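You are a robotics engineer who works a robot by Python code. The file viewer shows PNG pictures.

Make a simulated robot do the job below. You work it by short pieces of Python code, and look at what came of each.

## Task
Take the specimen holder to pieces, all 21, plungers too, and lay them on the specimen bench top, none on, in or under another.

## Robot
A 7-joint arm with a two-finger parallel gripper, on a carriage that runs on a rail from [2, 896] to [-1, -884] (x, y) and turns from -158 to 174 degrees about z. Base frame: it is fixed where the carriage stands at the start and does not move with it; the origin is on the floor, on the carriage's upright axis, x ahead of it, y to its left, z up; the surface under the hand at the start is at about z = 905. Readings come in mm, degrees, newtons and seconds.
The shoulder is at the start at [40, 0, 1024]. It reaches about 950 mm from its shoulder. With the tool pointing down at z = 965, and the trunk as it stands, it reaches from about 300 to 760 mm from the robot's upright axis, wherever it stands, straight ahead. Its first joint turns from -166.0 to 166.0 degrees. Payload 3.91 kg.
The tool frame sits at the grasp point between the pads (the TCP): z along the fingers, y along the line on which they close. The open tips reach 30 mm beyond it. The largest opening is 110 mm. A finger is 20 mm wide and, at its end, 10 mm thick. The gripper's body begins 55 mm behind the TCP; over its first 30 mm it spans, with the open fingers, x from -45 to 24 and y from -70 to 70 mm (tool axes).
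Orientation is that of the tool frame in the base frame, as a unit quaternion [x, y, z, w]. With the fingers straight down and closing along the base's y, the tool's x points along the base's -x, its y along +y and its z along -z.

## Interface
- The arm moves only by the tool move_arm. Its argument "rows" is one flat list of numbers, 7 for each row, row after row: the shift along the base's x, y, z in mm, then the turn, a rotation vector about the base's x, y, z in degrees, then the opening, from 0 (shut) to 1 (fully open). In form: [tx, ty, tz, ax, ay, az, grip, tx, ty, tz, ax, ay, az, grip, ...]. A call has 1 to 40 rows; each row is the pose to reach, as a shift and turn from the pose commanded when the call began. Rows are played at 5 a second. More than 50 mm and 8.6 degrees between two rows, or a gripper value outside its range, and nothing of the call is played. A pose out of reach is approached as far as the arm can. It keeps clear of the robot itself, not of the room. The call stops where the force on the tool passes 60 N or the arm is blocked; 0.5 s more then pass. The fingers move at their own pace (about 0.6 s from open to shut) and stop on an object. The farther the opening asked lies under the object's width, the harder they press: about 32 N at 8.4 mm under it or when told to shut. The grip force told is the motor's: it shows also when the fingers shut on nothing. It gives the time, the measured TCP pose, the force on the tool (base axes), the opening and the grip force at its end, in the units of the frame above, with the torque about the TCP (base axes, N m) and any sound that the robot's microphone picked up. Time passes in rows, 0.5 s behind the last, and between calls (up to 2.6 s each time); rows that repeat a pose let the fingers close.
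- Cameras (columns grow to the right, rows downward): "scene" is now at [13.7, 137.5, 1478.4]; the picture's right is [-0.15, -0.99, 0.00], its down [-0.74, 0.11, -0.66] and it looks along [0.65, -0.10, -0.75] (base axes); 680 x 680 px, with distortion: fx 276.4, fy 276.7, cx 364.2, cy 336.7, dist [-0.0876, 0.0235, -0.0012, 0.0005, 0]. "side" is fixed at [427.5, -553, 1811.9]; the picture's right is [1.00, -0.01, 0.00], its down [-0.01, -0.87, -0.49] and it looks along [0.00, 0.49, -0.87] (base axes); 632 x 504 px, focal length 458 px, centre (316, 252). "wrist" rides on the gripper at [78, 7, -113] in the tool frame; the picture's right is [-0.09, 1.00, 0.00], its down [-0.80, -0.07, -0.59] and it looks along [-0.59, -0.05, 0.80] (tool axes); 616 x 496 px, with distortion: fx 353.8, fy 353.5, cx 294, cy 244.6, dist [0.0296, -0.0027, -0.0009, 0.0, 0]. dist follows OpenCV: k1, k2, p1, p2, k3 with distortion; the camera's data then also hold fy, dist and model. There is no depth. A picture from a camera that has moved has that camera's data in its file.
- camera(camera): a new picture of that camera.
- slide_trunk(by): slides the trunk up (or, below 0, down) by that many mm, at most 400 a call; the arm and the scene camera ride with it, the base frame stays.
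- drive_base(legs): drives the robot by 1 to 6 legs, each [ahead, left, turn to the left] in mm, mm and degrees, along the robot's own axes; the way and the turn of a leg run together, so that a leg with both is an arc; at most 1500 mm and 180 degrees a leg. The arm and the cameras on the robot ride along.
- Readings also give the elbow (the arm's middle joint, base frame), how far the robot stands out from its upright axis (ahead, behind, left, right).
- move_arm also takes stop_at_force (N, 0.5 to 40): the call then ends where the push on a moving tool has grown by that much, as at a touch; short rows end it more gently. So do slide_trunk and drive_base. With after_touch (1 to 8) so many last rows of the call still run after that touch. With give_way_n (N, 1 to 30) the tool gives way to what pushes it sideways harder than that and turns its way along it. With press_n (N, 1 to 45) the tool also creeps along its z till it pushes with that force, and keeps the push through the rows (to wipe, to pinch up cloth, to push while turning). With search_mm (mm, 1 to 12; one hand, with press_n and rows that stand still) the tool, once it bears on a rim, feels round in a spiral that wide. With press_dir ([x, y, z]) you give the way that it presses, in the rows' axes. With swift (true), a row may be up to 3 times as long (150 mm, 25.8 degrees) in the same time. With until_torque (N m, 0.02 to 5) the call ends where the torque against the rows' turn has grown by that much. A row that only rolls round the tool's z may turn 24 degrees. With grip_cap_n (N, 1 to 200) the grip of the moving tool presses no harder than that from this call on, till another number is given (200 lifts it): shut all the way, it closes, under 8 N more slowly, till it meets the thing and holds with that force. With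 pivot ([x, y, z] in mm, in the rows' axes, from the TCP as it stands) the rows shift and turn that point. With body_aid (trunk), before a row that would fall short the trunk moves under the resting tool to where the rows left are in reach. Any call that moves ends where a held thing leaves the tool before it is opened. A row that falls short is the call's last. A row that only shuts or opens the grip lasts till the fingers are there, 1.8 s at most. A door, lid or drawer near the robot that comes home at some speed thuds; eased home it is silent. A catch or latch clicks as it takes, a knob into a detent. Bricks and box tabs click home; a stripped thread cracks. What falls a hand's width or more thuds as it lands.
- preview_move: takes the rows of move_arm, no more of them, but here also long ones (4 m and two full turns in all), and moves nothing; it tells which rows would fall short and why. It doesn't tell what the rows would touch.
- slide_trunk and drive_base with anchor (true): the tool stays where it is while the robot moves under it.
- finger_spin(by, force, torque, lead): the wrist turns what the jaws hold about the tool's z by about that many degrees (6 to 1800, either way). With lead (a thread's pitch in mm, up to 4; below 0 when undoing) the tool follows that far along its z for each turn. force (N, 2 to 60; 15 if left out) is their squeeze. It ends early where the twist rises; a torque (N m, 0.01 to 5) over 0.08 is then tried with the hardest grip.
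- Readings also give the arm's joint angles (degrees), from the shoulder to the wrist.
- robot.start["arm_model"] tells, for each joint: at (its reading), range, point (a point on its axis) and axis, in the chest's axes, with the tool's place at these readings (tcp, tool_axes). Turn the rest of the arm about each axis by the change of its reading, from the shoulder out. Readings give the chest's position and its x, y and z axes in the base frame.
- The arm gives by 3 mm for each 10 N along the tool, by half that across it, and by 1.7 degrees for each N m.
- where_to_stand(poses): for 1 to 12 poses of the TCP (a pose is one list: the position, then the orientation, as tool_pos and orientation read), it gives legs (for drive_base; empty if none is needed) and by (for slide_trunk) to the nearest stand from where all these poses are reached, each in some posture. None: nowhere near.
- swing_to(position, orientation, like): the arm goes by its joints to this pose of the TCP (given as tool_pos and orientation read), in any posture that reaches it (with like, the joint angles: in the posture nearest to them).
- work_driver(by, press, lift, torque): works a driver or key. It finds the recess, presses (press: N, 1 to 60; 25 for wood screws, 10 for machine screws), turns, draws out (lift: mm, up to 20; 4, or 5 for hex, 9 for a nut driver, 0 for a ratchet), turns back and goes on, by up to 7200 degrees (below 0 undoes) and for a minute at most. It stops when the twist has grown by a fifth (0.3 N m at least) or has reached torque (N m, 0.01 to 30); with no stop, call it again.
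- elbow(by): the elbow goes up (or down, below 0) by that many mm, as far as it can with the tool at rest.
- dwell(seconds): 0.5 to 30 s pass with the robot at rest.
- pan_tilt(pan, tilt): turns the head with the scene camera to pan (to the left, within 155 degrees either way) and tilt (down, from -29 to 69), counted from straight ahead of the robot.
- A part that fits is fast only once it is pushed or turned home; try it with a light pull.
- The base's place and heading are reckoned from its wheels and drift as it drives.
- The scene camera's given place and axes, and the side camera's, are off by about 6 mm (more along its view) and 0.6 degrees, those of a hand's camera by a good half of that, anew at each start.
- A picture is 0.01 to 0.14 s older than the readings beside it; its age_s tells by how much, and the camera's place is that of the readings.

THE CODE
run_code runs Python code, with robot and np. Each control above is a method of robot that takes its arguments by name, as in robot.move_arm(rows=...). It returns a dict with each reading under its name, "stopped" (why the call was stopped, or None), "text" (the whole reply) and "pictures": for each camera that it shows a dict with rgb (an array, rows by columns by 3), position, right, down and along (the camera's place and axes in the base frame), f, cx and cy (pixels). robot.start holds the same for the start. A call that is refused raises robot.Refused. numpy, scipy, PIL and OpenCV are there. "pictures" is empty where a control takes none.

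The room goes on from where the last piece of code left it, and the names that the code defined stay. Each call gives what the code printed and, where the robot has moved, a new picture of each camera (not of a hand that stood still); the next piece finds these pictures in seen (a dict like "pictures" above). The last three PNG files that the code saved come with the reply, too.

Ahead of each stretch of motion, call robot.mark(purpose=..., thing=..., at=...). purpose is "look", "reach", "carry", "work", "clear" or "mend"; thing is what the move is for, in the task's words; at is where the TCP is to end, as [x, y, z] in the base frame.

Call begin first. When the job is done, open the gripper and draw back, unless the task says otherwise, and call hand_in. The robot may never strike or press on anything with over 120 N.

Request:
begin()

```text
The code runs in /workdir/runs/start0.
clock: 0.0
tool_pos: [415.7, 29.7, 1275.5]
orientation: [0.0, 1.0, 0.0, 0.0]
force: [-0.2, 0.7, -0.4]
wrist_torque: [0.0, 0.02, 0.0]
width: 110.1
gripper_force: 0.0
joint angles: [-21.7, -2.4, -16.4, 86.2, -0.7, 96.1, 5.2]
elbow: [61.3, -2.5, 1406.1]
trunk travel left (down, up): [-469.0, 121.0]
robot x, y, heading: [1.5, -2.2, 0.1]
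stands out: [460.0, 209.0, 1106.0, 1095.0]
chest position: [-0.7, 0.0, 1024.4]
chest axes: [[1.0, 0.0, 0.0], [0.0, 1.0, 0.0], [0.0, 0.0, 1.0]]
head pan, tilt: [-8.7, 48.7]
at 0 s; pictures: scene, wrist, side
```

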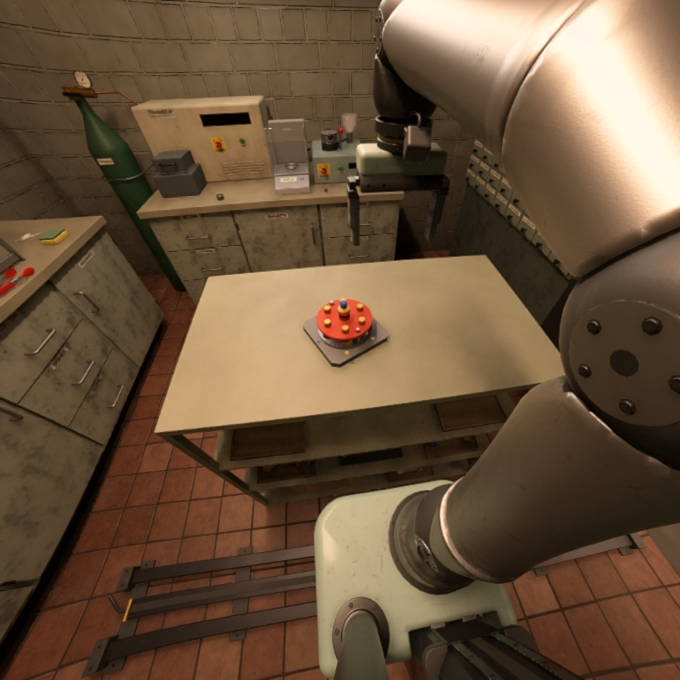

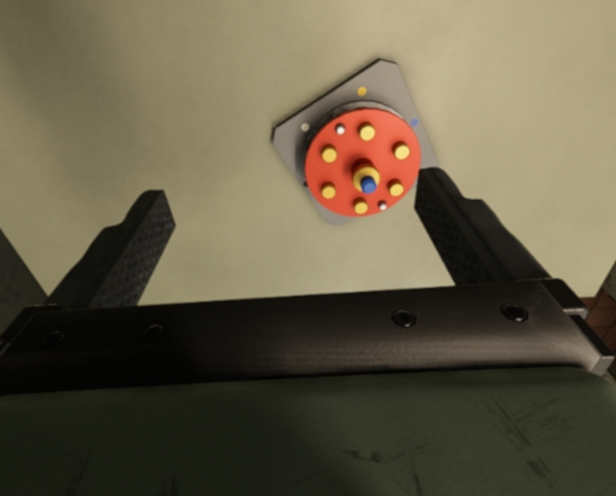

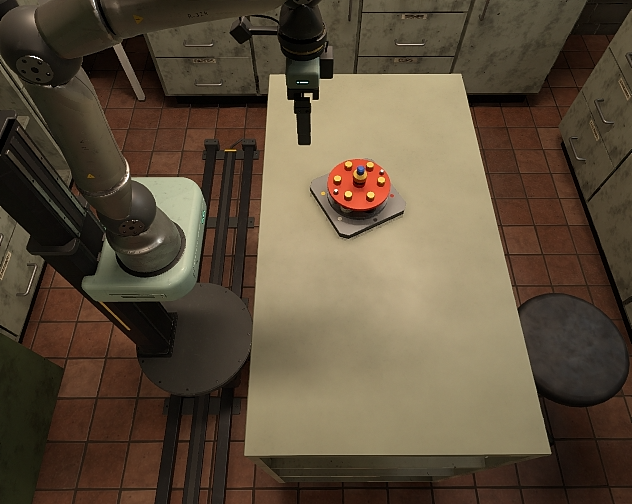

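```python
import cv2, json
from PIL import Image
print(robot.start.keys())
for k,v in robot.start.items():
    if k not in('pictures',): print(k, v)
P=robot.start['pictures']
for n,p in P.items():
    print(n,{k:v for k,v in p.items() if k!='rgb'})
def crop(p,x0,y0,x1,y1,s,name):
    im=Image.fromarray(p['rgb']).crop((x0,y0,x1,y1)).resize((int((x1-x0)*s),int((y1-y0)*s)),Image.BICUBIC); im.save(name)
crop(P['scene'],295,280,395,380,9,'a.png')
crop(P['side'],300,135,420,255,8,'b.png')
crop(P['wrist'],260,45,450,235,5,'c.png')
```

```text
dict_keys(['stopped', 'text', 'clock', 'tool_pos', 'orientation', 'force', 'wrist_torque', 'width', 'gripper_force', 'joint angles', 'elbow', 'trunk travel left (down, up)', 'robot x, y, heading', 'stands out', 'chest position', 'chest axes', 'head pan, tilt', 'pictures', 'arm_model'])
stopped None
text clock: 0.0
tool_pos: [415.7, 29.7, 1275.5]
orientation: [0.0, 1.0, 0.0, 0.0]
force: [-0.2, 0.7, -0.4]
wrist_torque: [0.0, 0.02, 0.0]
width: 110.1
gripper_force: 0.0
joint angles: [-21.7, -2.4, -16.4, 86.2, -0.7, 96.1, 5.2]
elbow: [61.3, -2.5, 1406.1]
trunk travel left (down, up): [-469.0, 121.0]
robot x, y, heading: [1.5, -2.2, 0.1]
stands out: [460.0, 209.0, 1106.0, 1095.0]
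chest position: [-0.7, 0.0, 1024.4]
chest axes: [[1.0, 0.0, 0.0], [0.0, 1.0, 0.0], [0.0, 0.0, 1.0]]
head pan, tilt: [-8.7, 48.7]
clock 0.0
tool_pos [415.7, 29.7, 1275.5]
orientation [0.0, 1.0, 0.0, 0.0]
force [-0.2, 0.7, -0.4]
wrist_torque [0.0, 0.02, 0.0]
width 110.1
gripper_force 0.0
joint angles [-21.7, -2.4, -16.4, 86.2, -0.7, 96.1, 5.2]
elbow [61.3, -2.5, 1406.1]
trunk travel left (down, up) [-469.0, 121.0]
robot x, y, heading [1.5, -2.2, 0.1]
stands out [460.0, 209.0, 1106.0, 1095.0]
chest position [-0.7, 0.0, 1024.4]
chest axes [[1.0, 0.0, 0.0], [0.0, 1.0, 0.0], [0.0, 0.0, 1.0]]
head pan, tilt [-8.7, 48.7]
arm_model {'at': [-21.72, -2.44, -16.44, 86.2, -0.7, 96.15, 5.21], 'range': [[-164.0, 164.0], [-84.0, 118.0], [-147.0, 147.0], [2.0, 147.0], [-164.0, 164.0], [-115.0, 115.0], [-172.0, 172.0]], 'point': [[40.0, 0.0, -160.0], [40.0, 0.0, 0.0], [35.5, -1.8, 113.9], [62.6, -2.5, 381.2], [172.6, 7.1, 431.1], [415.0, 29.2, 457.3], [415.0, 29.2, 387.3]], 'axis': [[0.0, 0.0, -1.0], [-0.37, 0.929, 0.0], [-0.0396, -0.0158, 0.9991], [-0.0922, 0.9957, 0.0121], [0.9901, 0.0903, 0.107], [-0.0909, 0.9959, -0.0001], [0.0, -0.0001, -1.0]], 'slides': [False, False, False, False, False, False, False], 'tcp': [415.0, 29.2, 252.3], 'tool_axes': [[-1.0, 0.0, 0.0], [0.0, 1.0, -0.0001], [0.0, -0.0001, -1.0]]}
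scene {'position': array([  13.7,  137.5, 1478.4]), 'right': array([-0.1518, -0.9884,  0.    ]), 'down': array([-0.7427,  0.114 , -0.6598]), 'along': array([ 0.6522, -0.1001, -0.7514]), 'f': 276.4, 'cx': 364.2, 'cy': 336.7, 'fy': 276.7, 'dist': array([-0.0876,  0.0235, -0.0012,  0.0005,  0.    ]), 'model': 'radial', 'age_s': 0.046}
wrist {'position': array([ 336.8,   36. , 1390.4]), 'right': array([8.730e-02, 9.962e-01, 1.000e-04]), 'down': array([ 0.8009, -0.0702,  0.5947]), 'along': array([ 0.5924, -0.0517, -0.804 ]), 'f': 353.8, 'cx': 294.0, 'cy': 244.6, 'fy': 353.5, 'dist': array([ 0.0296, -0.0027, -0.0009,  0.    ,  0.    ]), 'model': 'radial', 'age_s': 0.021}
side {'position': array([ 427.5, -553. , 1811.9]), 'right': array([ 1.    , -0.0077,  0.    ]), 'down': array([-0.0068, -0.8733, -0.487 ]), 'along': array([ 0.0038,  0.487 , -0.8734]), 'f': 458.0, 'cx': 316.0, 'cy': 252.0, 'age_s': 0.04}
at 0 s; pictures: a.png, b.png, c.png
```

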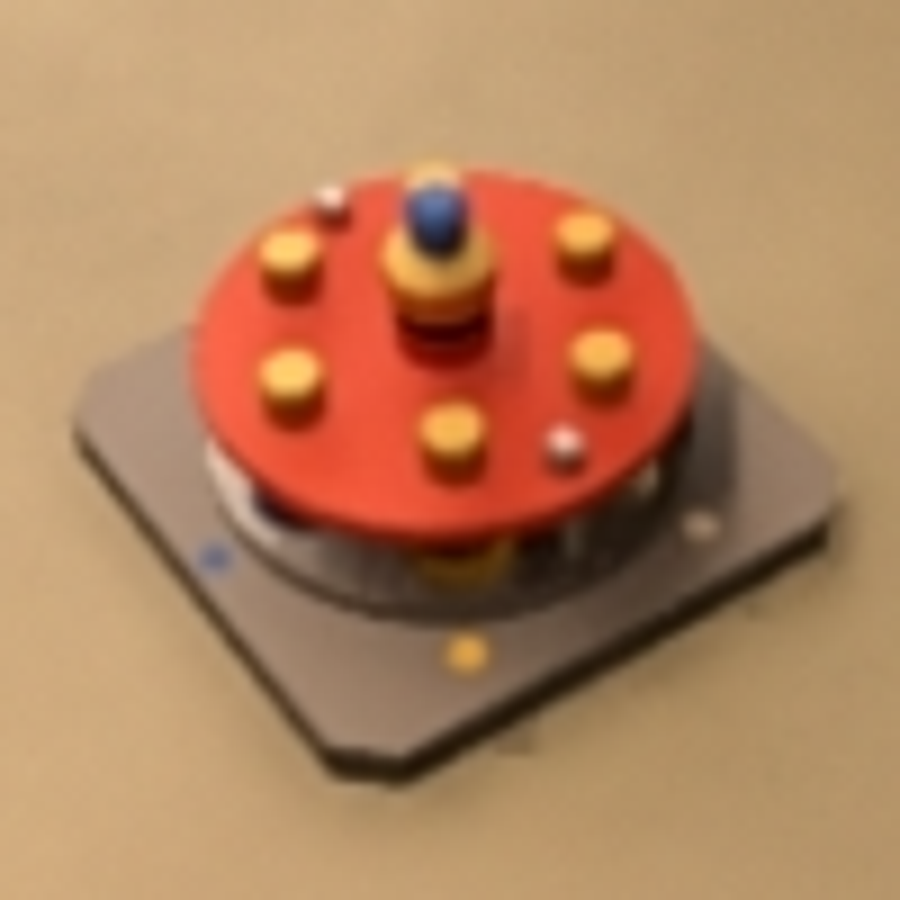

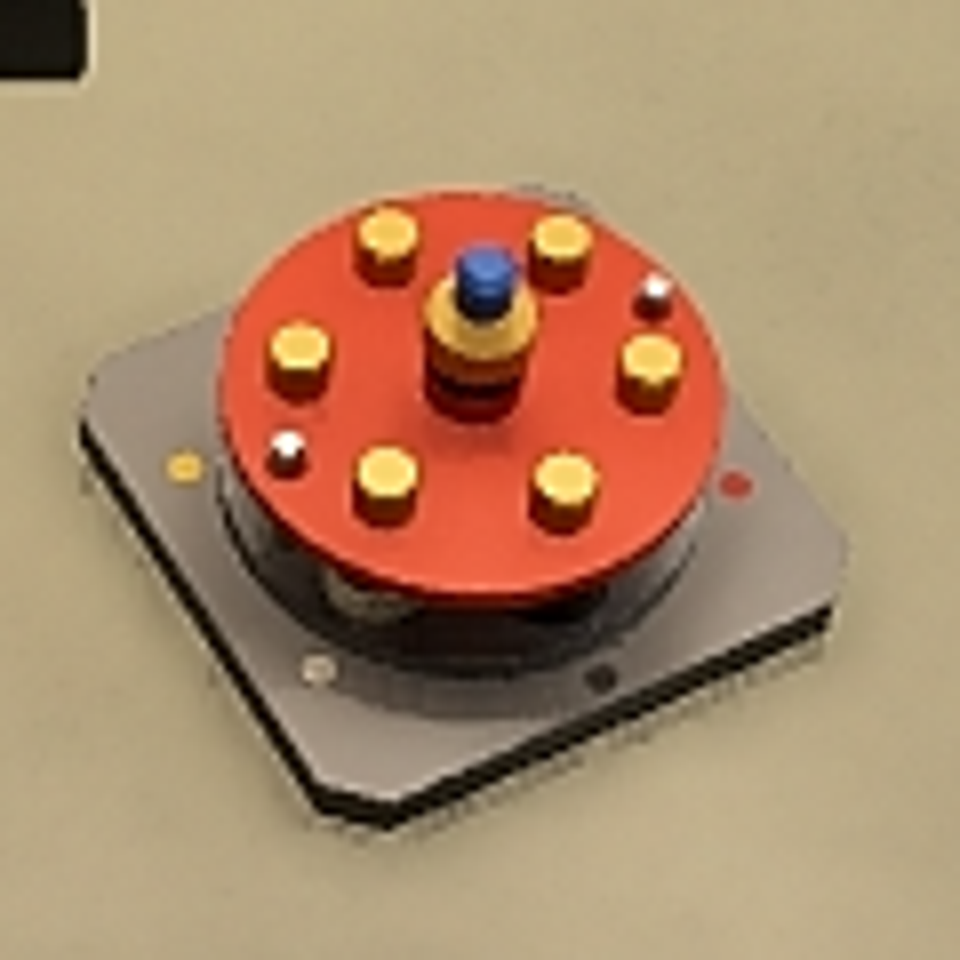

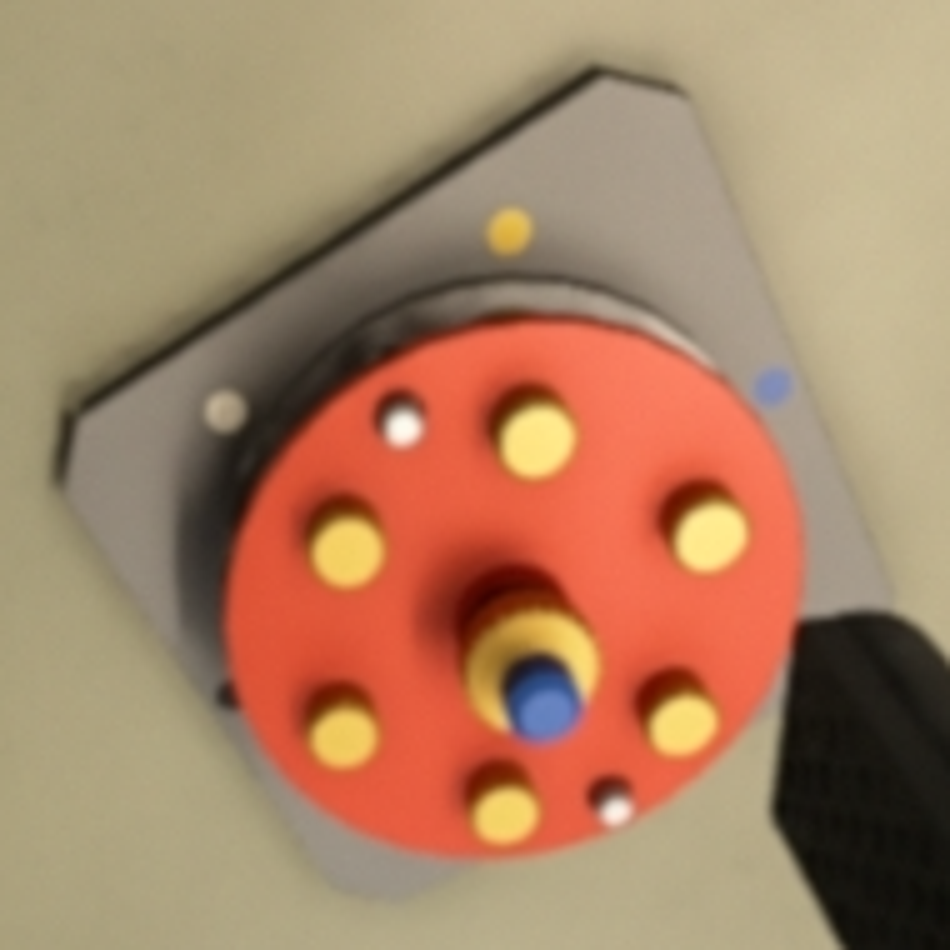

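```python
from scipy.spatial.transform import Rotation as Rot
from scipy.optimize import least_squares
def KD(p):
    K=np.array([[p['f'],0,p['cx']],[0,p.get('fy',p['f']),p['cy']],[0,0,1.]])
    D=np.array(p.get('dist',np.zeros(5)),float)
    return K,D
def RM(p): return np.array([p['right'],p['down'],p['along']],float)
def ray(p,uv):
    K,D=KD(p)
    n=cv2.undistortPointsIter(np.array([[uv]],float),K,D,None,None,(3,50,1e-9))[0,0]
    d=RM(p).T@np.array([n[0],n[1],1.]); return np.array(p['position'],float),d/np.linalg.norm(d)
def proj(p,X):
    K,D=KD(p); X=np.atleast_2d(np.array(X,float))
    Xc=(X-np.array(p['position']))@RM(p).T
    uv,_=cv2.projectPoints(Xc,np.zeros(3),np.zeros(3),K,D); return uv[:,0,:]
def onz(p,uv,z):
    o,d=ray(p,uv); return o+d*(z-o[2])/d[2]
def tri(obs):
    A=np.zeros((3,3));b=np.zeros(3);rs=[]
    for p,uv in obs:
        o,d=ray(p,uv);M=np.eye(3)-np.outer(d,d);A+=M;b+=M@o;rs.append((o,M))
    X=np.linalg.solve(A,b); return X,[round(float(np.linalg.norm(M@(X-o))),1) for o,M in rs]
np.set_printoptions(precision=1,suppress=True,linewidth=160)
sc=lambda x,y:(295+x/9-.5,280+y/9-.5)
sd=lambda x,y:(300+x/8-.5,135+y/8-.5)
wr=lambda x,y:(260+x/5-.5,45+y/5-.5)
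F={'cap':((436,203),(487,266),(546,714)),
'pl_near':((452,428),(299,346),(537,441)),
'pl_nl':((290,372),(388,230),(711,537)),
'pl_fl':((289,251),(560,236),(683,724)),
'pl_far':((433,183),(651,358),(504,814)),
'pl_fr':((585,234),(566,477),(343,737)),
'pl_nr':((603,352),(387,471),(347,553)),
'pin_n':((564,441),(287,443),(402,428)),
'pin_f':((329,197),(655,287),(616,810)),
'dot_y':((467,653),(184,467),(509,231)),
'dot_w':((701,525),(319,668),(225,411)),
}
for k,(a,b,c) in F.items():
    print(k,tri([(P['scene'],sc(*a)),(P['side'],sd(*b)),(P['wrist'],wr(*c))]), tri([(P['side'],sd(*b)),(P['wrist'],wr(*c))])[0])
for uv in [(269,74),(461,73),(550,454),(245,455)]: print(onz(P['side'],uv,905))
for uv in [(208,277),(485,255),(155,432)]: print(onz(P['scene'],uv,905))
```

```text
cap (array([ 534.6,  107.7, 1015.9]), [3.8, 4.4, 2.6]) [ 533.   104.5 1018.2]
pl_near (array([484.1, 110.3, 977.6]), [4.3, 4.4, 2.3]) [482.7 107.2 979.4]
pl_nl (array([511.4, 152.9, 978.2]), [4.8, 4.7, 2.3]) [509.7 149.3 980.1]
pl_fl (array([561.4, 150.2, 978.4]), [4.6, 4.7, 2.2]) [559.6 146.7 980.3]
pl_far (array([584.4, 105. , 978.7]), [4.8, 4.6, 2.1]) [582.6 101.9 980.1]
pl_fr (array([557.3,  63. , 977.8]), [4.0, 4.0, 2.5]) [555.7  60.  980.1]
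pl_nr (array([507.2,  65.1, 978. ]), [3.8, 4.1, 2.3]) [505.9  62.5 979.8]
pin_n (array([480. ,  79.7, 972. ]), [4.3, 4.3, 2.6]) [478.6  76.6 974.2]
pin_f (array([589.1, 136.2, 972.9]), [5.4, 5.2, 2.3]) [587.  132.5 974.7]
dot_y (array([452.2, 112.2, 917.4]), [4.8, 4.8, 2.5]) [450.8 109.  919.2]
dot_w (array([490. ,  38.3, 918.3]), [4.1, 4.1, 2.5]) [488.7  35.6 920.3]
[300.  543.6 905. ]
[856.4 543.5 905. ]
[ 854.  -471.4  905. ]
[ 299.1 -468.8  905. ]
[872.2 565.  905. ]
[ 852.9 -460.6  905. ]
[303.9 561.5 905. ]
at 0 s; pictures: none, as the robot has not moved
```

```python
R0=Rot.from_quat([0,1,0,0])
def Ryaw(a): return Rot.from_euler('z',a,degrees=True)*R0
class S: pass
S.p=np.array([415.0,29.2,1276.7]); S.R=R0; S.g=110.0
LOG=[]
def brief(r):
    print({k:r.get(k) for k in ('stopped','clock','tool_pos','orientation','force','wrist_torque','width','gripper_force','joint angles')})
    std=('stopped','text','clock','tool_pos','orientation','force','wrist_torque','width','gripper_force','joint angles','elbow','trunk travel left (down, up)','robot x, y, heading','stands out','chest position','chest axes','head pan, tilt','pictures')
    ex={k:v for k,v in r.items() if k not in std}
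    if ex: print('  extra',ex)
def rows_of(poses):
    out=[]
    for p,R,g in poses:
        out+=list(np.array(p)-S.p)+list((R*S.R.inv()).as_rotvec(degrees=True))+[float(np.clip(g/110,0,1))]
    return [float(x) for x in out]
def play(poses,quiet=False,**kw):
    r=robot.move_arm(rows=rows_of(poses),**kw)
    if r['stopped'] or kw.get('press_n') or kw.get('give_way_n'):
        S.p=np.array(r['tool_pos'],float); S.R=poses[-1][1] ; S.g=poses[-1][2]
    else:
        S.p,S.R,S.g=np.array(poses[-1][0],float),poses[-1][1],poses[-1][2]
    LOG.append((S.p.copy(),S.R,S.g,r))
    if not quiet or r['stopped']: brief(r)
    return r
def path(pts,R=None,g=None,v=200,w=35,rad=25,nmin=2,turn=(0,1),gr=(0,1),acc=450):
    # rounded polyline from the commanded pose, eased in and out
    pts=[S.p.copy()]+[np.array(p,float) for p in pts]
    R=S.R if R is None else R; g=S.g if g is None else g
    Q=[pts[0]]
    for i in range(1,len(pts)-1):
        a,b,c=pts[i-1],pts[i],pts[i+1]
        la,lc=np.linalg.norm(a-b),np.linalg.norm(c-b)
        if la<1e-6 or lc<1e-6: continue
        rr=rad[i-1] if hasattr(rad,'__len__') else rad
        A=b+(a-b)/la*min(rr,la*(1 if i==1 else .5)); C=b+(c-b)/lc*min(rr,lc*(1 if i==len(pts)-2 else .5))
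        for t in np.linspace(0,1,12): Q.append((1-t)**2*A+2*t*(1-t)*b+t*t*C)
    Q.append(pts[-1]); Q=np.array(Q)
    s=np.r_[0,np.cumsum(np.linalg.norm(np.diff(Q,axis=0),axis=1))]; L=s[-1]
    rv=(R*S.R.inv()).as_rotvec(degrees=True); ang=np.linalg.norm(rv)
    n=nmin
    while True:
        T=n*.2; ta=min(T/2,max(.4,v/acc)); t=np.arange(n+1)*.2; vm=1/(T-ta)
        u=np.where(t<ta,vm*t*t/(2*ta),np.where(t>T-ta,1-vm*(T-t)**2/(2*ta),vm*(t-ta/2)))
        ur=np.clip((u-turn[0])/(turn[1]-turn[0]),0,1); ug=np.clip((u-gr[0])/(gr[1]-gr[0]),0,1)
        if (np.diff(u).max()*L<=min(v*.2,49) and np.diff(ur).max()*ang<=min(w*.2,8.4)) or n>=40: break
        n+=1
    out=[]
    for k in range(1,n+1):
        p=np.array([np.interp(u[k]*L,s,Q[:,j]) for j in range(3)]) if L>0 else pts[-1]
        out.append((p,Rot.from_rotvec(rv*ur[k],degrees=True)*S.R,S.g+(g-S.g)*ug[k]))
    return out
SH={}
def shot(name,cam='wrist'):
    r=robot.camera(camera=cam); p=r['pictures'][cam]; p['cmd']=(S.p.copy(),S.R,S.g); SH[name]=p; return p
P['wrist']['cmd']=(S.p.copy(),S.R,S.g); SH['w0']=P['wrist']
robot.mark(purpose='reach',thing='blue cap of the specimen holder',at=[533,105,1036])
r=play(path([(533,105,1130),(533,105,1072)],g=44,rad=50))
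p=shot('w1'); print({k:v for k,v in p.items() if k!='rgb'})
crop(p,120,0,480,320,3,'a.png')
```

```text
{'stopped': None, 'clock': 2.5, 'tool_pos': [534.2, 107.0, 1071.0], 'orientation': [0.0, 1.0, 0.0, -0.001], 'force': [-0.3, 0.0, 0.0], 'wrist_torque': [-0.03, 0.02, 0.0], 'width': 43.0, 'gripper_force': 0.1, 'joint angles': [-22.3, 18.9, -12.9, 92.9, 4.4, 68.9, 8.4]}
  extra {"joints allow a turn about the tool's z of": [210.0, -190.0]}
{'position': array([ 455.5,  112.2, 1186. ]), 'right': array([ 0.1,  1. , -0. ]), 'down': array([ 0.8, -0.1,  0.6]), 'along': array([ 0.6, -0.1, -0.8]), 'f': 353.8, 'cx': 294.0, 'cy': 244.6, 'fy': 353.5, 'dist': array([ 0., -0., -0.,  0.,  0.]), 'model': 'radial', 'age_s': 0.027, 'cmd': (array([ 533.,  105., 1072.]), Rotation.from_matrix(array([[-1.,  0.,  0.],
                            [ 0.,  1.,  0.],
                            [ 0.,  0., -1.]])), np.float64(44.0))}
at 2 s; pictures: scene, wrist, side, a.png
```

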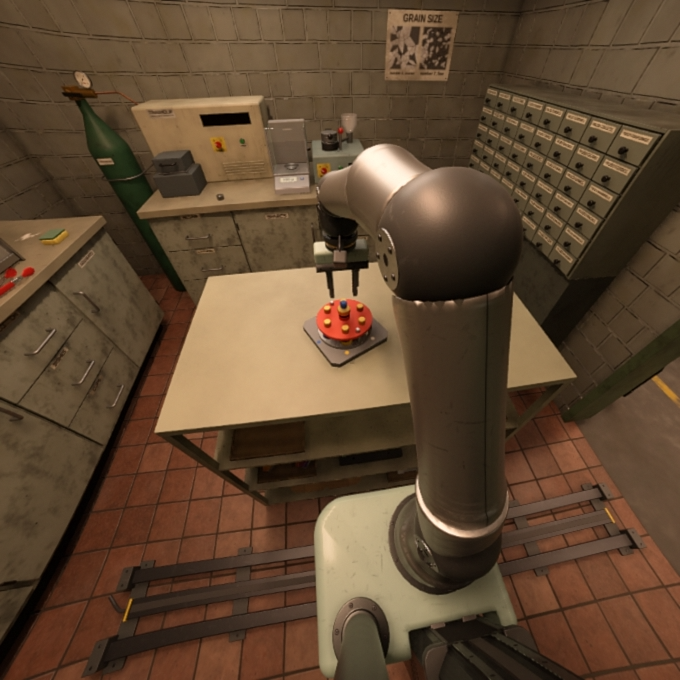

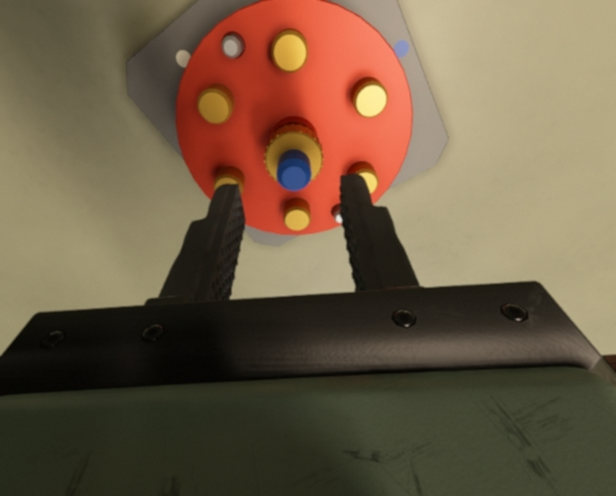

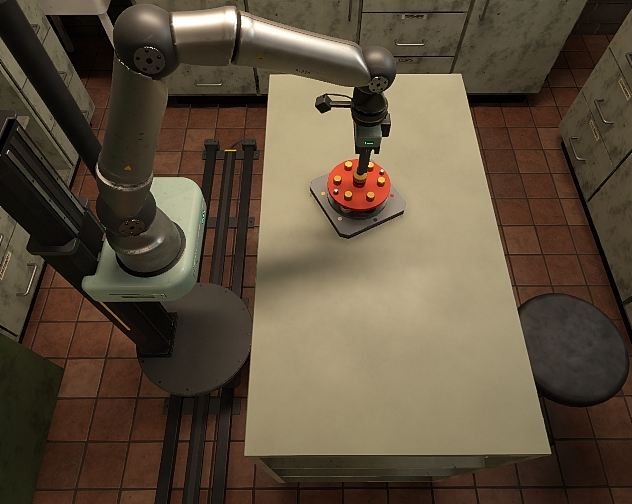

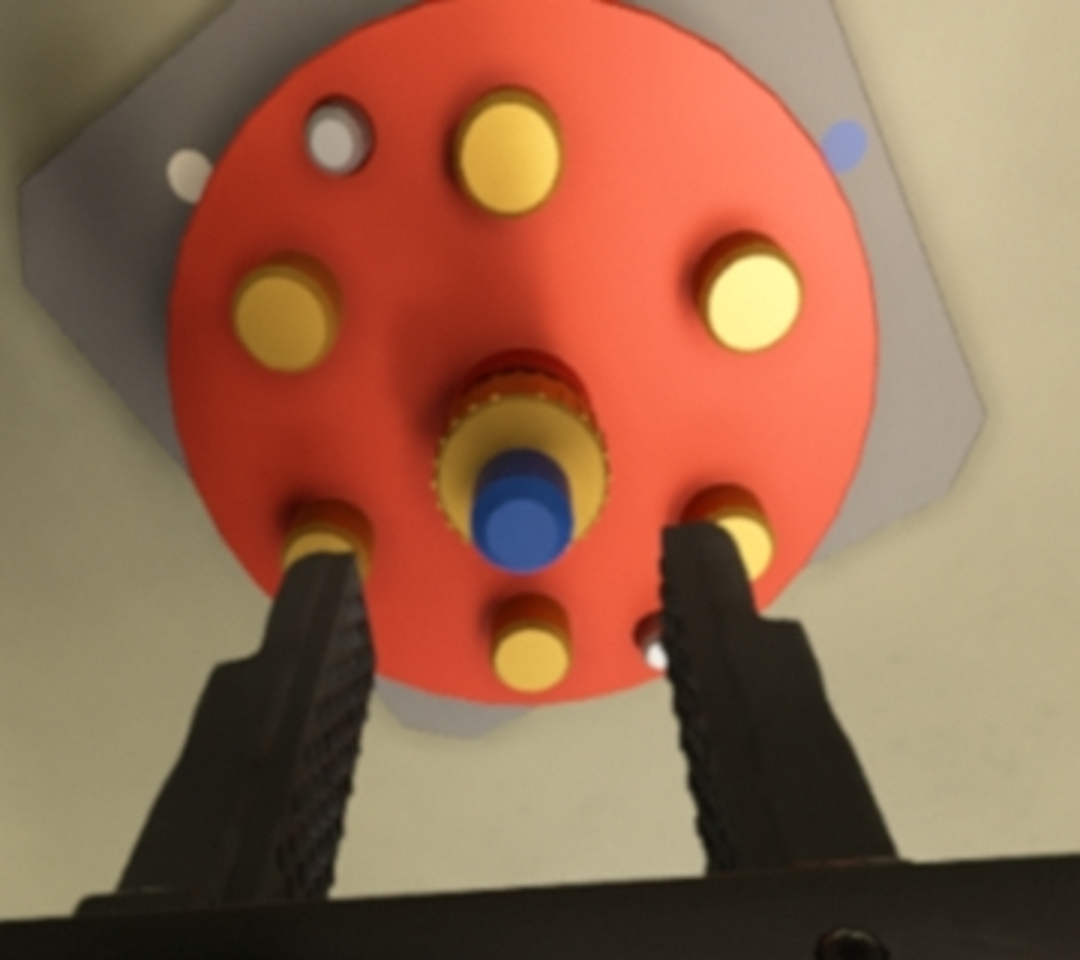

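```python
np.set_printoptions(precision=2,suppress=True,linewidth=160)
w1=lambda x,y:(120+x/3-.5,0+y/3-.5)
F1={'cap':(521,533),'pl_near':(509,157),'pl_nl':(752,301),'pl_far':(531,660),'pl_nr':(283,322),'pin_n':(331,143),'dot_w':(191,176)}
for k,v in F1.items():
    print(k,tri([(SH['w0'],wr(*F[k][2])),(SH['w1'],w1(*v))]), tri([(P['side'],sd(*F[k][1])),(SH['w1'],w1(*v))]))
# camera in tool frame
for n in('w0','w1'):
    p=SH[n]; Rt=p['cmd'][1].as_matrix()
    print(Rt.T@(p['position']-p['cmd'][0]), (RM(p)@Rt).round(4).tolist())
def draw(p,pts,box,s,name,col=(0,255,0),lines=()):
    x0,y0,x1,y1=box
    im=np.array(Image.fromarray(p['rgb']).crop(box).resize((int((x1-x0)*s),int((y1-y0)*s)),Image.BICUBIC))
    T=lambda X:((proj(p,X)+.5-[x0,y0])*s)
    if len(pts):
        for u in T(pts): cv2.circle(im,tuple(int(round(a)) for a in u),2,col,-1)
    for L in lines: cv2.polylines(im,[np.round(T(L)*16).astype(np.int32)],False,col,1,cv2.LINE_AA,4)
    Image.fromarray(im).save(name); return im
def fing(p,w):
    c,R,_=p['cmd']; Ls=[]
    for sgn in(-1,1):
        Ls.append(c+R.apply([[10,sgn*w/2,-20],[10,sgn*w/2,30],[10,sgn*(w/2+10),30],[-10,sgn*(w/2+10),30],[-10,sgn*w/2,30],[10,sgn*w/2,30],[-10,sgn*w/2,30],[-10,sgn*w/2,-20]]))
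    return Ls
def gam(p,g=.55):
    q=dict(p); q['rgb']=(255*(p['rgb']/255.)**g).astype(np.uint8); return q
draw(gam(SH['w1']),[],(180,140,420,320),4,'a.png',lines=fing(SH['w1'],43.5))
draw(gam(SH['w0']),[],(40,140,560,320),2.5,'b.png',lines=fing(SH['w0'],110))
q=seen['side']; q['cmd']=SH['w1']['cmd']
draw(gam(q),[],(320,110,410,230),8,'c.png',lines=fing(q,43.5))
```

```text
cap (array([ 532.26,  104.8 , 1024.96]), [0.0, 0.0]) (array([ 532.96,  103.69, 1018.21]), [2.5, 2.5])
pl_near (array([483.27, 107.24, 985.34]), [0.2, 0.2]) (array([482.44, 106.72, 978.11]), [2.0, 2.0])
pl_nl (array([508.78, 148.06, 988.62]), [0.4, 0.4]) (array([509.55, 148.83, 979.22]), [2.0, 2.0])
pl_far (array([581.98, 102.42, 985.37]), [0.1, 0.1]) (array([582.6 , 101.25, 980.49]), [2.4, 2.4])
pl_nr (array([506.44,  63.32, 984.23]), [0.1, 0.1]) (array([505.66,  61.92, 979.04]), [1.9, 1.9])
pin_n (array([479.48,  77.05, 979.38]), [0.1, 0.1]) (array([478.31,  75.84, 973.3 ]), [2.0, 2.0])
dot_w (array([489.36,  36.44, 926.21]), [0.1, 0.1]) (array([488.33,  34.56, 920.21]), [1.9, 1.9])
[  78.2    6.8 -113.7] [[-0.0873, 0.9962, -0.0001], [-0.8009, -0.0702, -0.5947], [-0.5924, -0.0517, 0.804]]
[  77.5    7.2 -114. ] [[-0.0883, 0.9961, 0.0011], [-0.802, -0.0705, -0.5931], [-0.5908, -0.0533, 0.8051]]
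at 2 s; pictures: a.png, b.png, c.png
```

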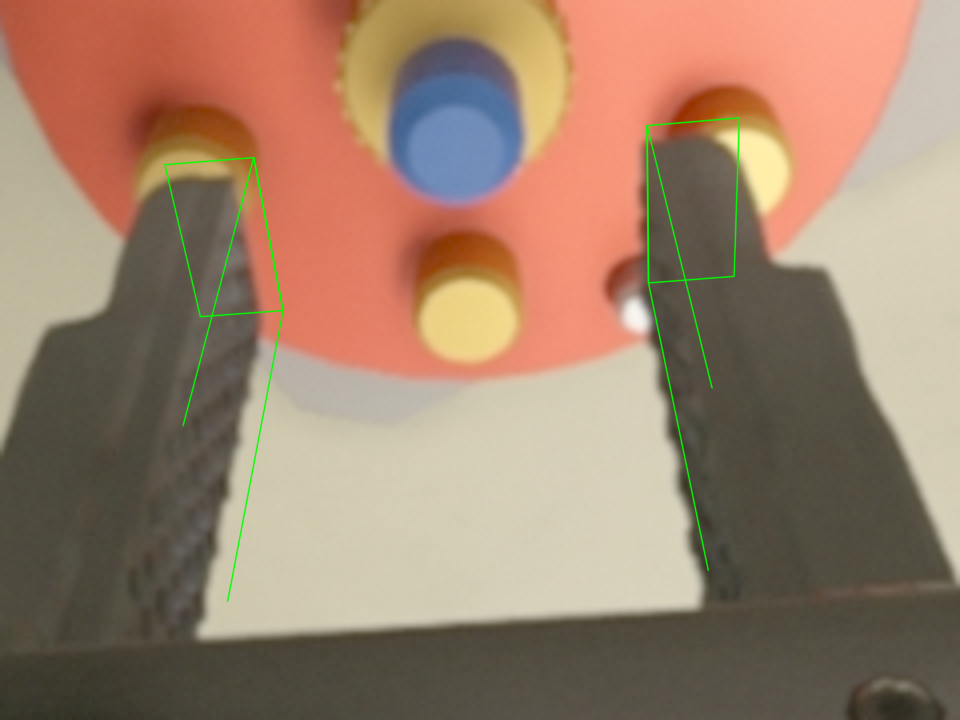

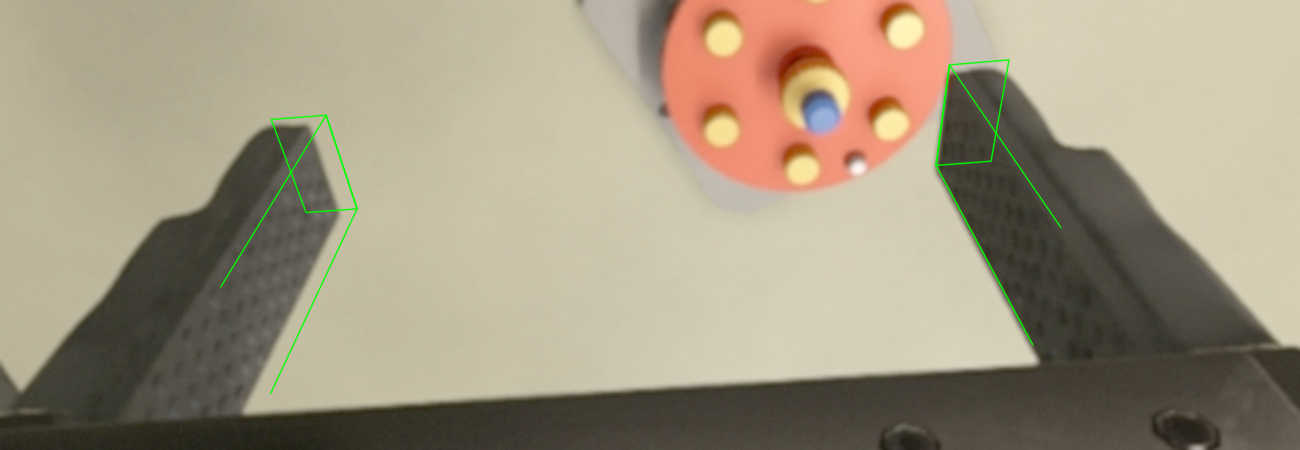

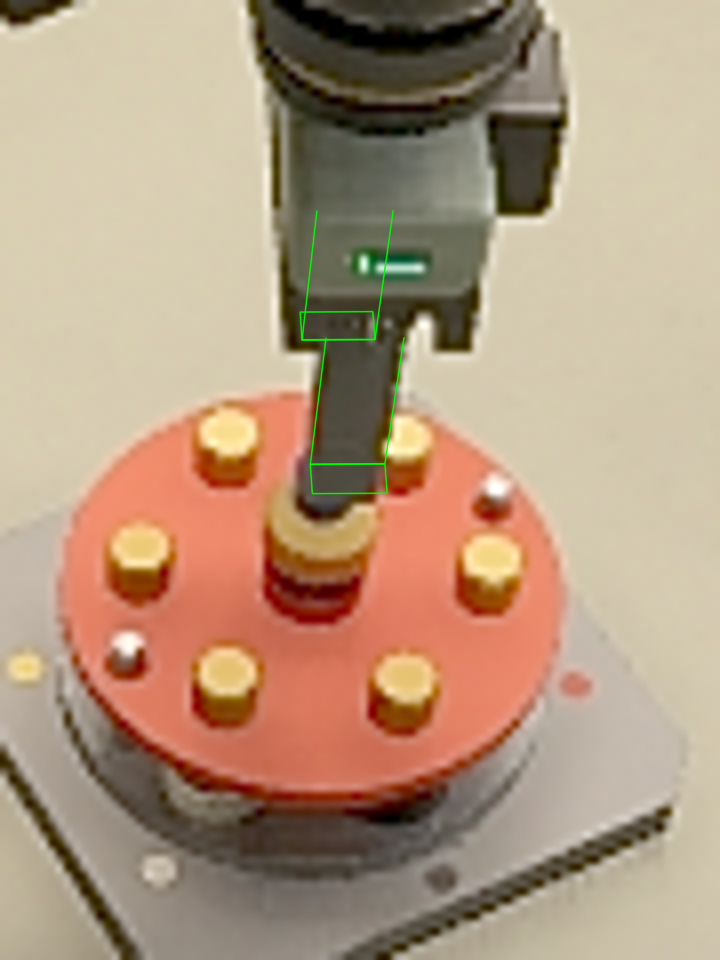

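```python
SH['s0']=P['side']; SH['c0']=P['scene']; SH['s1']=seen['side']; SH['c1']=seen['scene']
for n in('s0','c0'): SH[n]['cmd']=SH['w0']['cmd']
for n in('s1','c1'): SH[n]['cmd']=SH['w1']['cmd']
print(SH['c1']['position'],SH['c0']['position'])
draw(gam(SH['s0']),[],(275,85,335,155),12,'a.png',lines=fing(SH['s0'],110))
draw(gam(SH['c0']),[],(335,170,455,255),9,'b.png',lines=fing(SH['c0'],110))
draw(gam(SH['c1']),[],(310,260,380,330),13,'c.png',lines=fing(SH['c1'],43.5))
```

```text
[  13.6  137.5 1478.4] [  13.7  137.5 1478.4]
at 2 s; pictures: a.png, b.png, c.png
```

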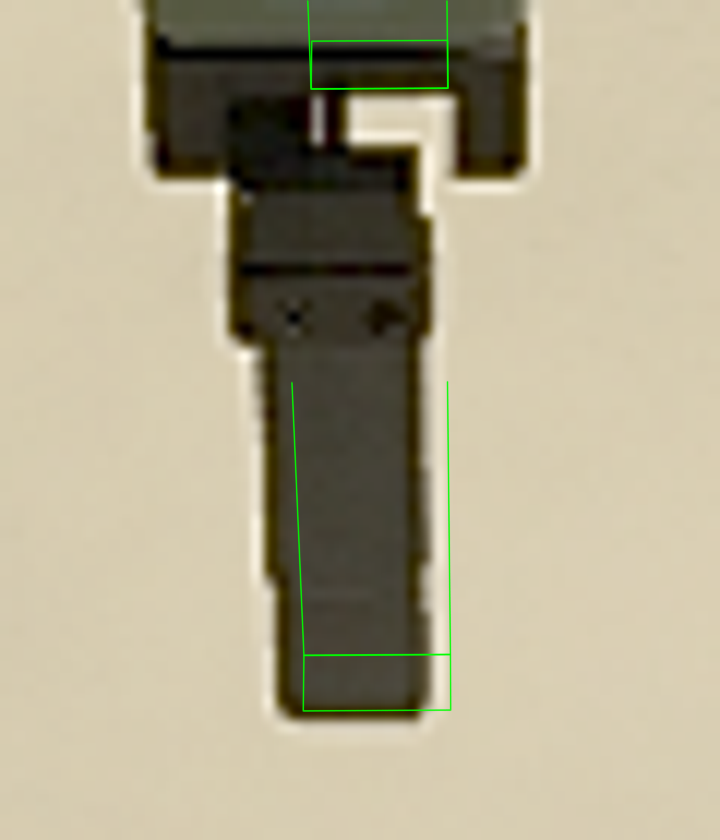

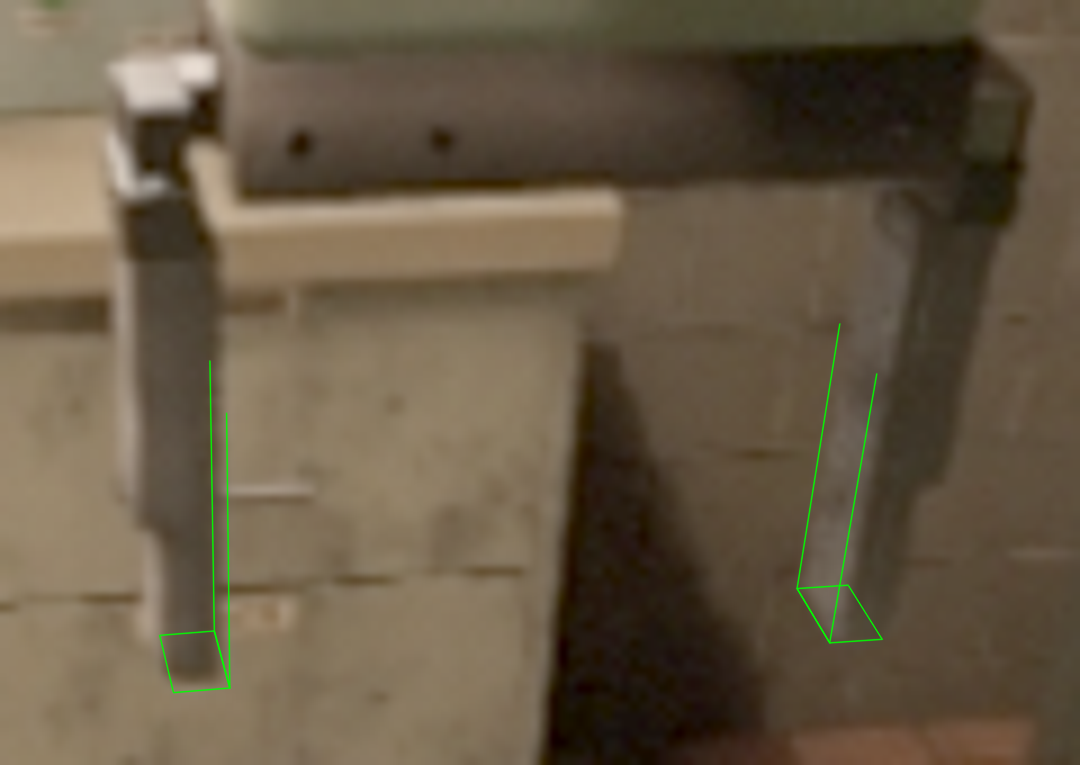

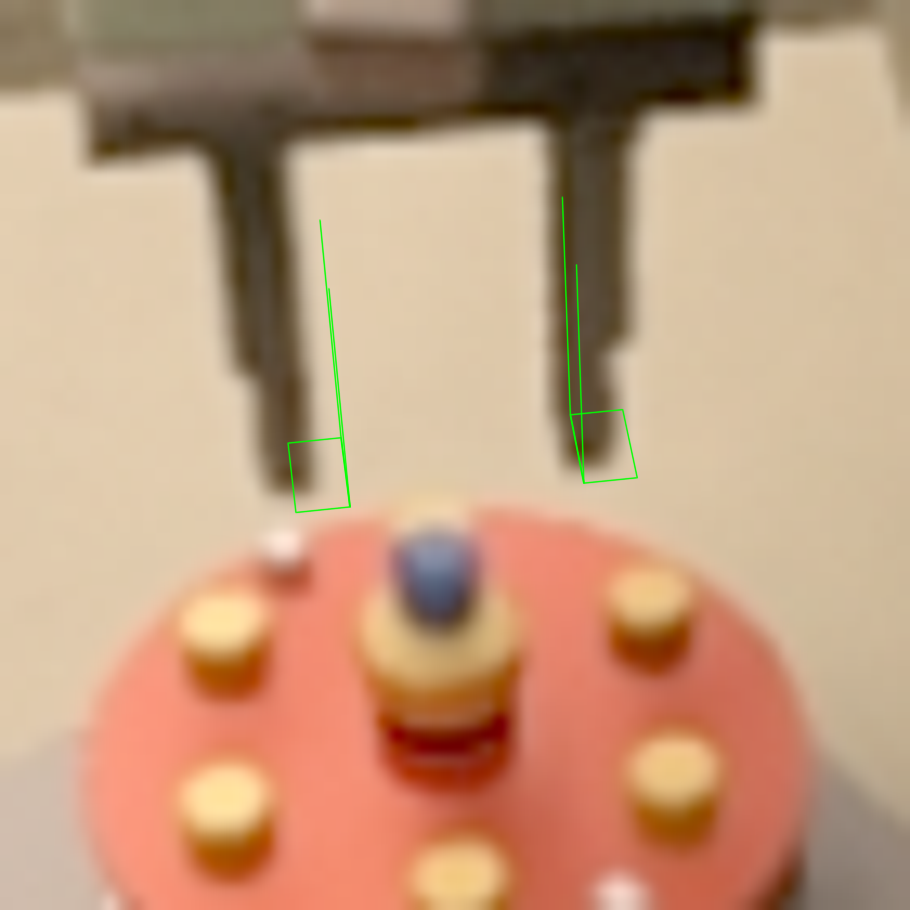

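```python
CT=np.array([78.0,7.0,-113.3]); RC=RM(SH['w0'])@R0.as_matrix()   # rows: camera axes in tool frame
def orth(M):
    u,_,vt=np.linalg.svd(M); return u@vt
def toolpose(p):
    Rt=orth(RM(p).T@RC); return np.array(p['position'])-Rt@CT,Rt
CAL={'w':np.zeros(6),'s':np.zeros(6),'c':np.zeros(6)}
def kind(p): return {616:'w',632:'s',680:'c'}[p['rgb'].shape[1]]
def cor(p,cal=None):
    if p.get('cor'): return p
    e=(cal or CAL)[kind(p)]; M=orth(RM(p)); q=dict(p)
    q['position']=np.array(p['position'])+M.T@e[:3]
    M2=Rot.from_rotvec(e[3:],degrees=True).as_matrix()@M
    q['right'],q['down'],q['along']=M2; q['cor']=True
    if kind(p)=='w': q['tool']=toolpose(p)
    return q
OBS=[]
for k,(a,b,c) in F.items():
    OBS+=[('c0',k,sc(*a),.35),('s0',k,sd(*b),.3),('w0',k,wr(*c),.35)]
for k,v in F1.items(): OBS.append(('w1',k,w1(*v),.5))
OBS+=[('c0','dot_b',sc(215,557),.35),('w0','dot_b',wr(773,387),.35),('w1','dot_b',w1(844,146),.6),('s0','dot_r',sd(736,485),.3),('s0','dot_k',sd(600,678),.3)]
cv=lambda x0,y0,s:(lambda x,y:(x0+x/s-.5,y0+y/s-.5))
a=cv(40,140,2.5); b=cv(180,140,4)
# (picture, picture giving the tool pose, x, side, opening, extra y, uv, sigma)
FO=[('w0','w0',1,-1,110,0,a(308,125),.7),('w0','w0',-1,-1,110,0,a(338,214),.7),('w0','w0',1,1,110,0,a(950,70),.7),('w0','w0',-1,1,110,0,a(937,166),.7),
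('w1','w1',1,-1,43.5,0,b(233,179),.7),('w1','w1',1,1,43.5,0,b(643,142),.7),
('s0','w0',0,-1,110,8,cv(275,85,12)(353,718),.7),
('c0','w0',1,1,110,4.5,cv(335,170,9)(188,682),.6),('c1','w1',1,1,43.5,4.5,cv(310,260,13)(291,494),.5),('c1','w1',1,-1,43.5,4.5,cv(310,260,13)(587,468),.5)]
def BA():
    names=sorted({o[1] for o in OBS})
    def unpack(x):
        return {'w':x[0:6],'s':x[6:12],'c':x[12:18]},x[18:21],x[21:29],{n:x[29+3*i:32+3*i] for i,n in enumerate(names)}
    def res(x):
        cal,fp,h,X=unpack(x); C={n:cor(SH[n],cal) for n in {o[0] for o in OBS}|{o[0] for o in FO}}
        r=[]
        for n,k,uv,s in OBS: r+=list((proj(C[n],X[k])[0]-uv)/s)
        for n,tn,fx,sg,w,ey,uv,s in FO:
            c,Rt=toolpose(SH[tn]); r+=list((proj(C[n],c+Rt@[fx*(10+fp[0]),sg*(w/2+fp[1]+ey),30+fp[2]])[0]-uv)/s)
        r+=list(cal['w']/[2,2,3,.25,.25,.25])+list(cal['s']/[4,4,7,.4,.4,.4])+list(cal['c']/[4,4,7,.4,.4,.4])+list(fp/[.5,.5,.8])
        for i,k in enumerate(['pl_near','pl_nr','pl_fr','pl_far','pl_fl','pl_nl']):
            t=np.radians(h[2]+60*i); r+=list((X[k]-[h[0]+h[3]*np.cos(t),h[1]+h[3]*np.sin(t),h[4]])/[.4,.4,.4])
        for i,k in [(0,'dot_y'),(1,'dot_w'),(2,'dot_k'),(3,'dot_r'),(5,'dot_b')]:
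            t=np.radians(h[7]+60*i); r+=list((X[k]-[h[0]+h[5]*np.cos(t),h[1]+h[5]*np.sin(t),h[6]])/[.3,.3,.1])
        r+=list((X['cap'][:2]-h[:2])/.4)
        for k,j,v,s in PRI: r.append((X[k][j]-v)/s)
        return np.array(r)
    x0=np.r_[np.zeros(21),533,105,177,50,979,82,918,177,np.tile([533,105,970.],len(names))]
    s=least_squares(res,x0); cal,fp,h,X=unpack(s.x)
    sg=np.sqrt(np.diag(np.linalg.inv(s.jac.T@s.jac)))
    print('chi',2*s.cost,len(s.fun)-len(x0)); print(cal,fp); print('h',h,'+-',sg[21:29])
    return cal,h,X
PRI=[]
cal,h,X=BA(); CAL.update(cal)
for k,v in X.items(): print(k,v)
```

```text
chi 28.42432661109282 95
{'w': array([ 1.85, -0.92,  2.77, -0.14,  0.2 , -0.19]), 's': array([ 0.72, -1.41,  3.11, -0.1 , -0.15, -0.14]), 'c': array([-0.06, -2.64,  5.76,  0.2 , -0.45,  0.32])} [-0.67  0.59 -0.24]
h [534.43 105.95 177.08  49.98 979.49  82.06 921.08 176.98] +- [0.5  0.25 0.26 0.26 1.33 0.35 1.47 0.21]
cap [ 534.68  105.93 1017.87]
dot_b [497.26 179.07 921.08]
dot_k [571.6   32.84 921.08]
dot_r [616.47 101.59 921.08]
dot_w [489.78  37.14 921.08]
dot_y [452.48 110.2  921.07]
pin_f [588.91 134.02 973.74]
pin_n [480.2   78.13 974.39]
pl_far [584.29 103.32 979.46]
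pl_fl [561.5  148.03 979.5 ]
pl_fr [557.1   61.47 979.43]
pl_near [484.39 108.53 979.53]
pl_nl [511.53 150.42 979.57]
pl_nr [507.23  64.14 979.47]
at 2 s; pictures: none, as the robot has not moved
```

```python
AX=np.array(h[:2])
def circ(c,r,z,n=48):
    t=np.linspace(0,2*np.pi,n+1); return np.c_[c[0]+r*np.cos(t),c[1]+r*np.sin(t),np.full(n+1,z)]
def fitrz(obs,c,z0=970):
    def res(x): return [np.linalg.norm(onz(cor(p),uv,x[1])[:2]-c)-x[0] for p,uv in obs]
    s=least_squares(res,[20,z0]); return s.x,np.round(s.fun,1)
W1=SH['w1'];S0=SH['s0']
print('plate top',fitrz([(W1,w1(*u)) for u in[(168,330),(877,340),(530,704),(400,690),(800,565),(215,520)]]+[(S0,sd(*u)) for u in[(470,188),(220,385),(724,390),(470,592)]],AX))
print('nut top',fitrz([(W1,w1(*u)) for u in[(438,480),(607,480),(520,394)]],AX))
print('cap top',fitrz([(W1,w1(*u)) for u in[(486,533),(557,533),(521,498),(521,568)]],AX))
print('cap shoulder',fitrz([(W1,w1(*u)) for u in[(472,525),(572,525),(521,473),(521,573)]],AX))
print('cap base',fitrz([(W1,w1(*u)) for u in[(477,490),(566,490),(521,449)]],AX))
print('hub base',fitrz([(W1,w1(*u)) for u in[(520,349),(462,385),(580,385)]]+[(S0,sd(*u)) for u in[(472,419),(425,380),(520,380)]],AX))
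print('pl top',fitrz([(W1,w1(*u)) for u in[(494,660),(568,660),(531,629),(531,692)]],X['pl_far'][:2]))
crop(gam(W1,.7),250,100,340,240,8,'a.png')
crop(gam(S0,.7),340,155,385,205,20,'b.png')
crop(gam(SH['c0'],.7),325,292,365,337,22,'c.png')
```

```text
plate top (array([ 72.57, 965.04]), array([-0.3, -0.2, -0.6,  1.7, -1.1, -0.9,  0.6, -0. ,  0.4,  0.4]))
nut top (array([ 15.69, 995.85]), array([-0.2,  0.2, -0. ]))
cap top (array([   6.18, 1019.14]), array([-0.3, -0.1,  0.2,  0.2]))
cap shoulder (array([   8.88, 1015.54]), array([-0.5, -0.2,  0.3,  0.3]))
cap base (array([   8.05, 1001.98]), array([-0.,  0., -0.]))
hub base (array([ 14.09, 966.44]), array([ 0.7,  0.3, -0. , -0.3, -0.7, -0.1]))
pl top (array([  8.37, 980.07]), array([-0., -0.,  0.,  0.]))
at 2 s; pictures: a.png, b.png, c.png
```

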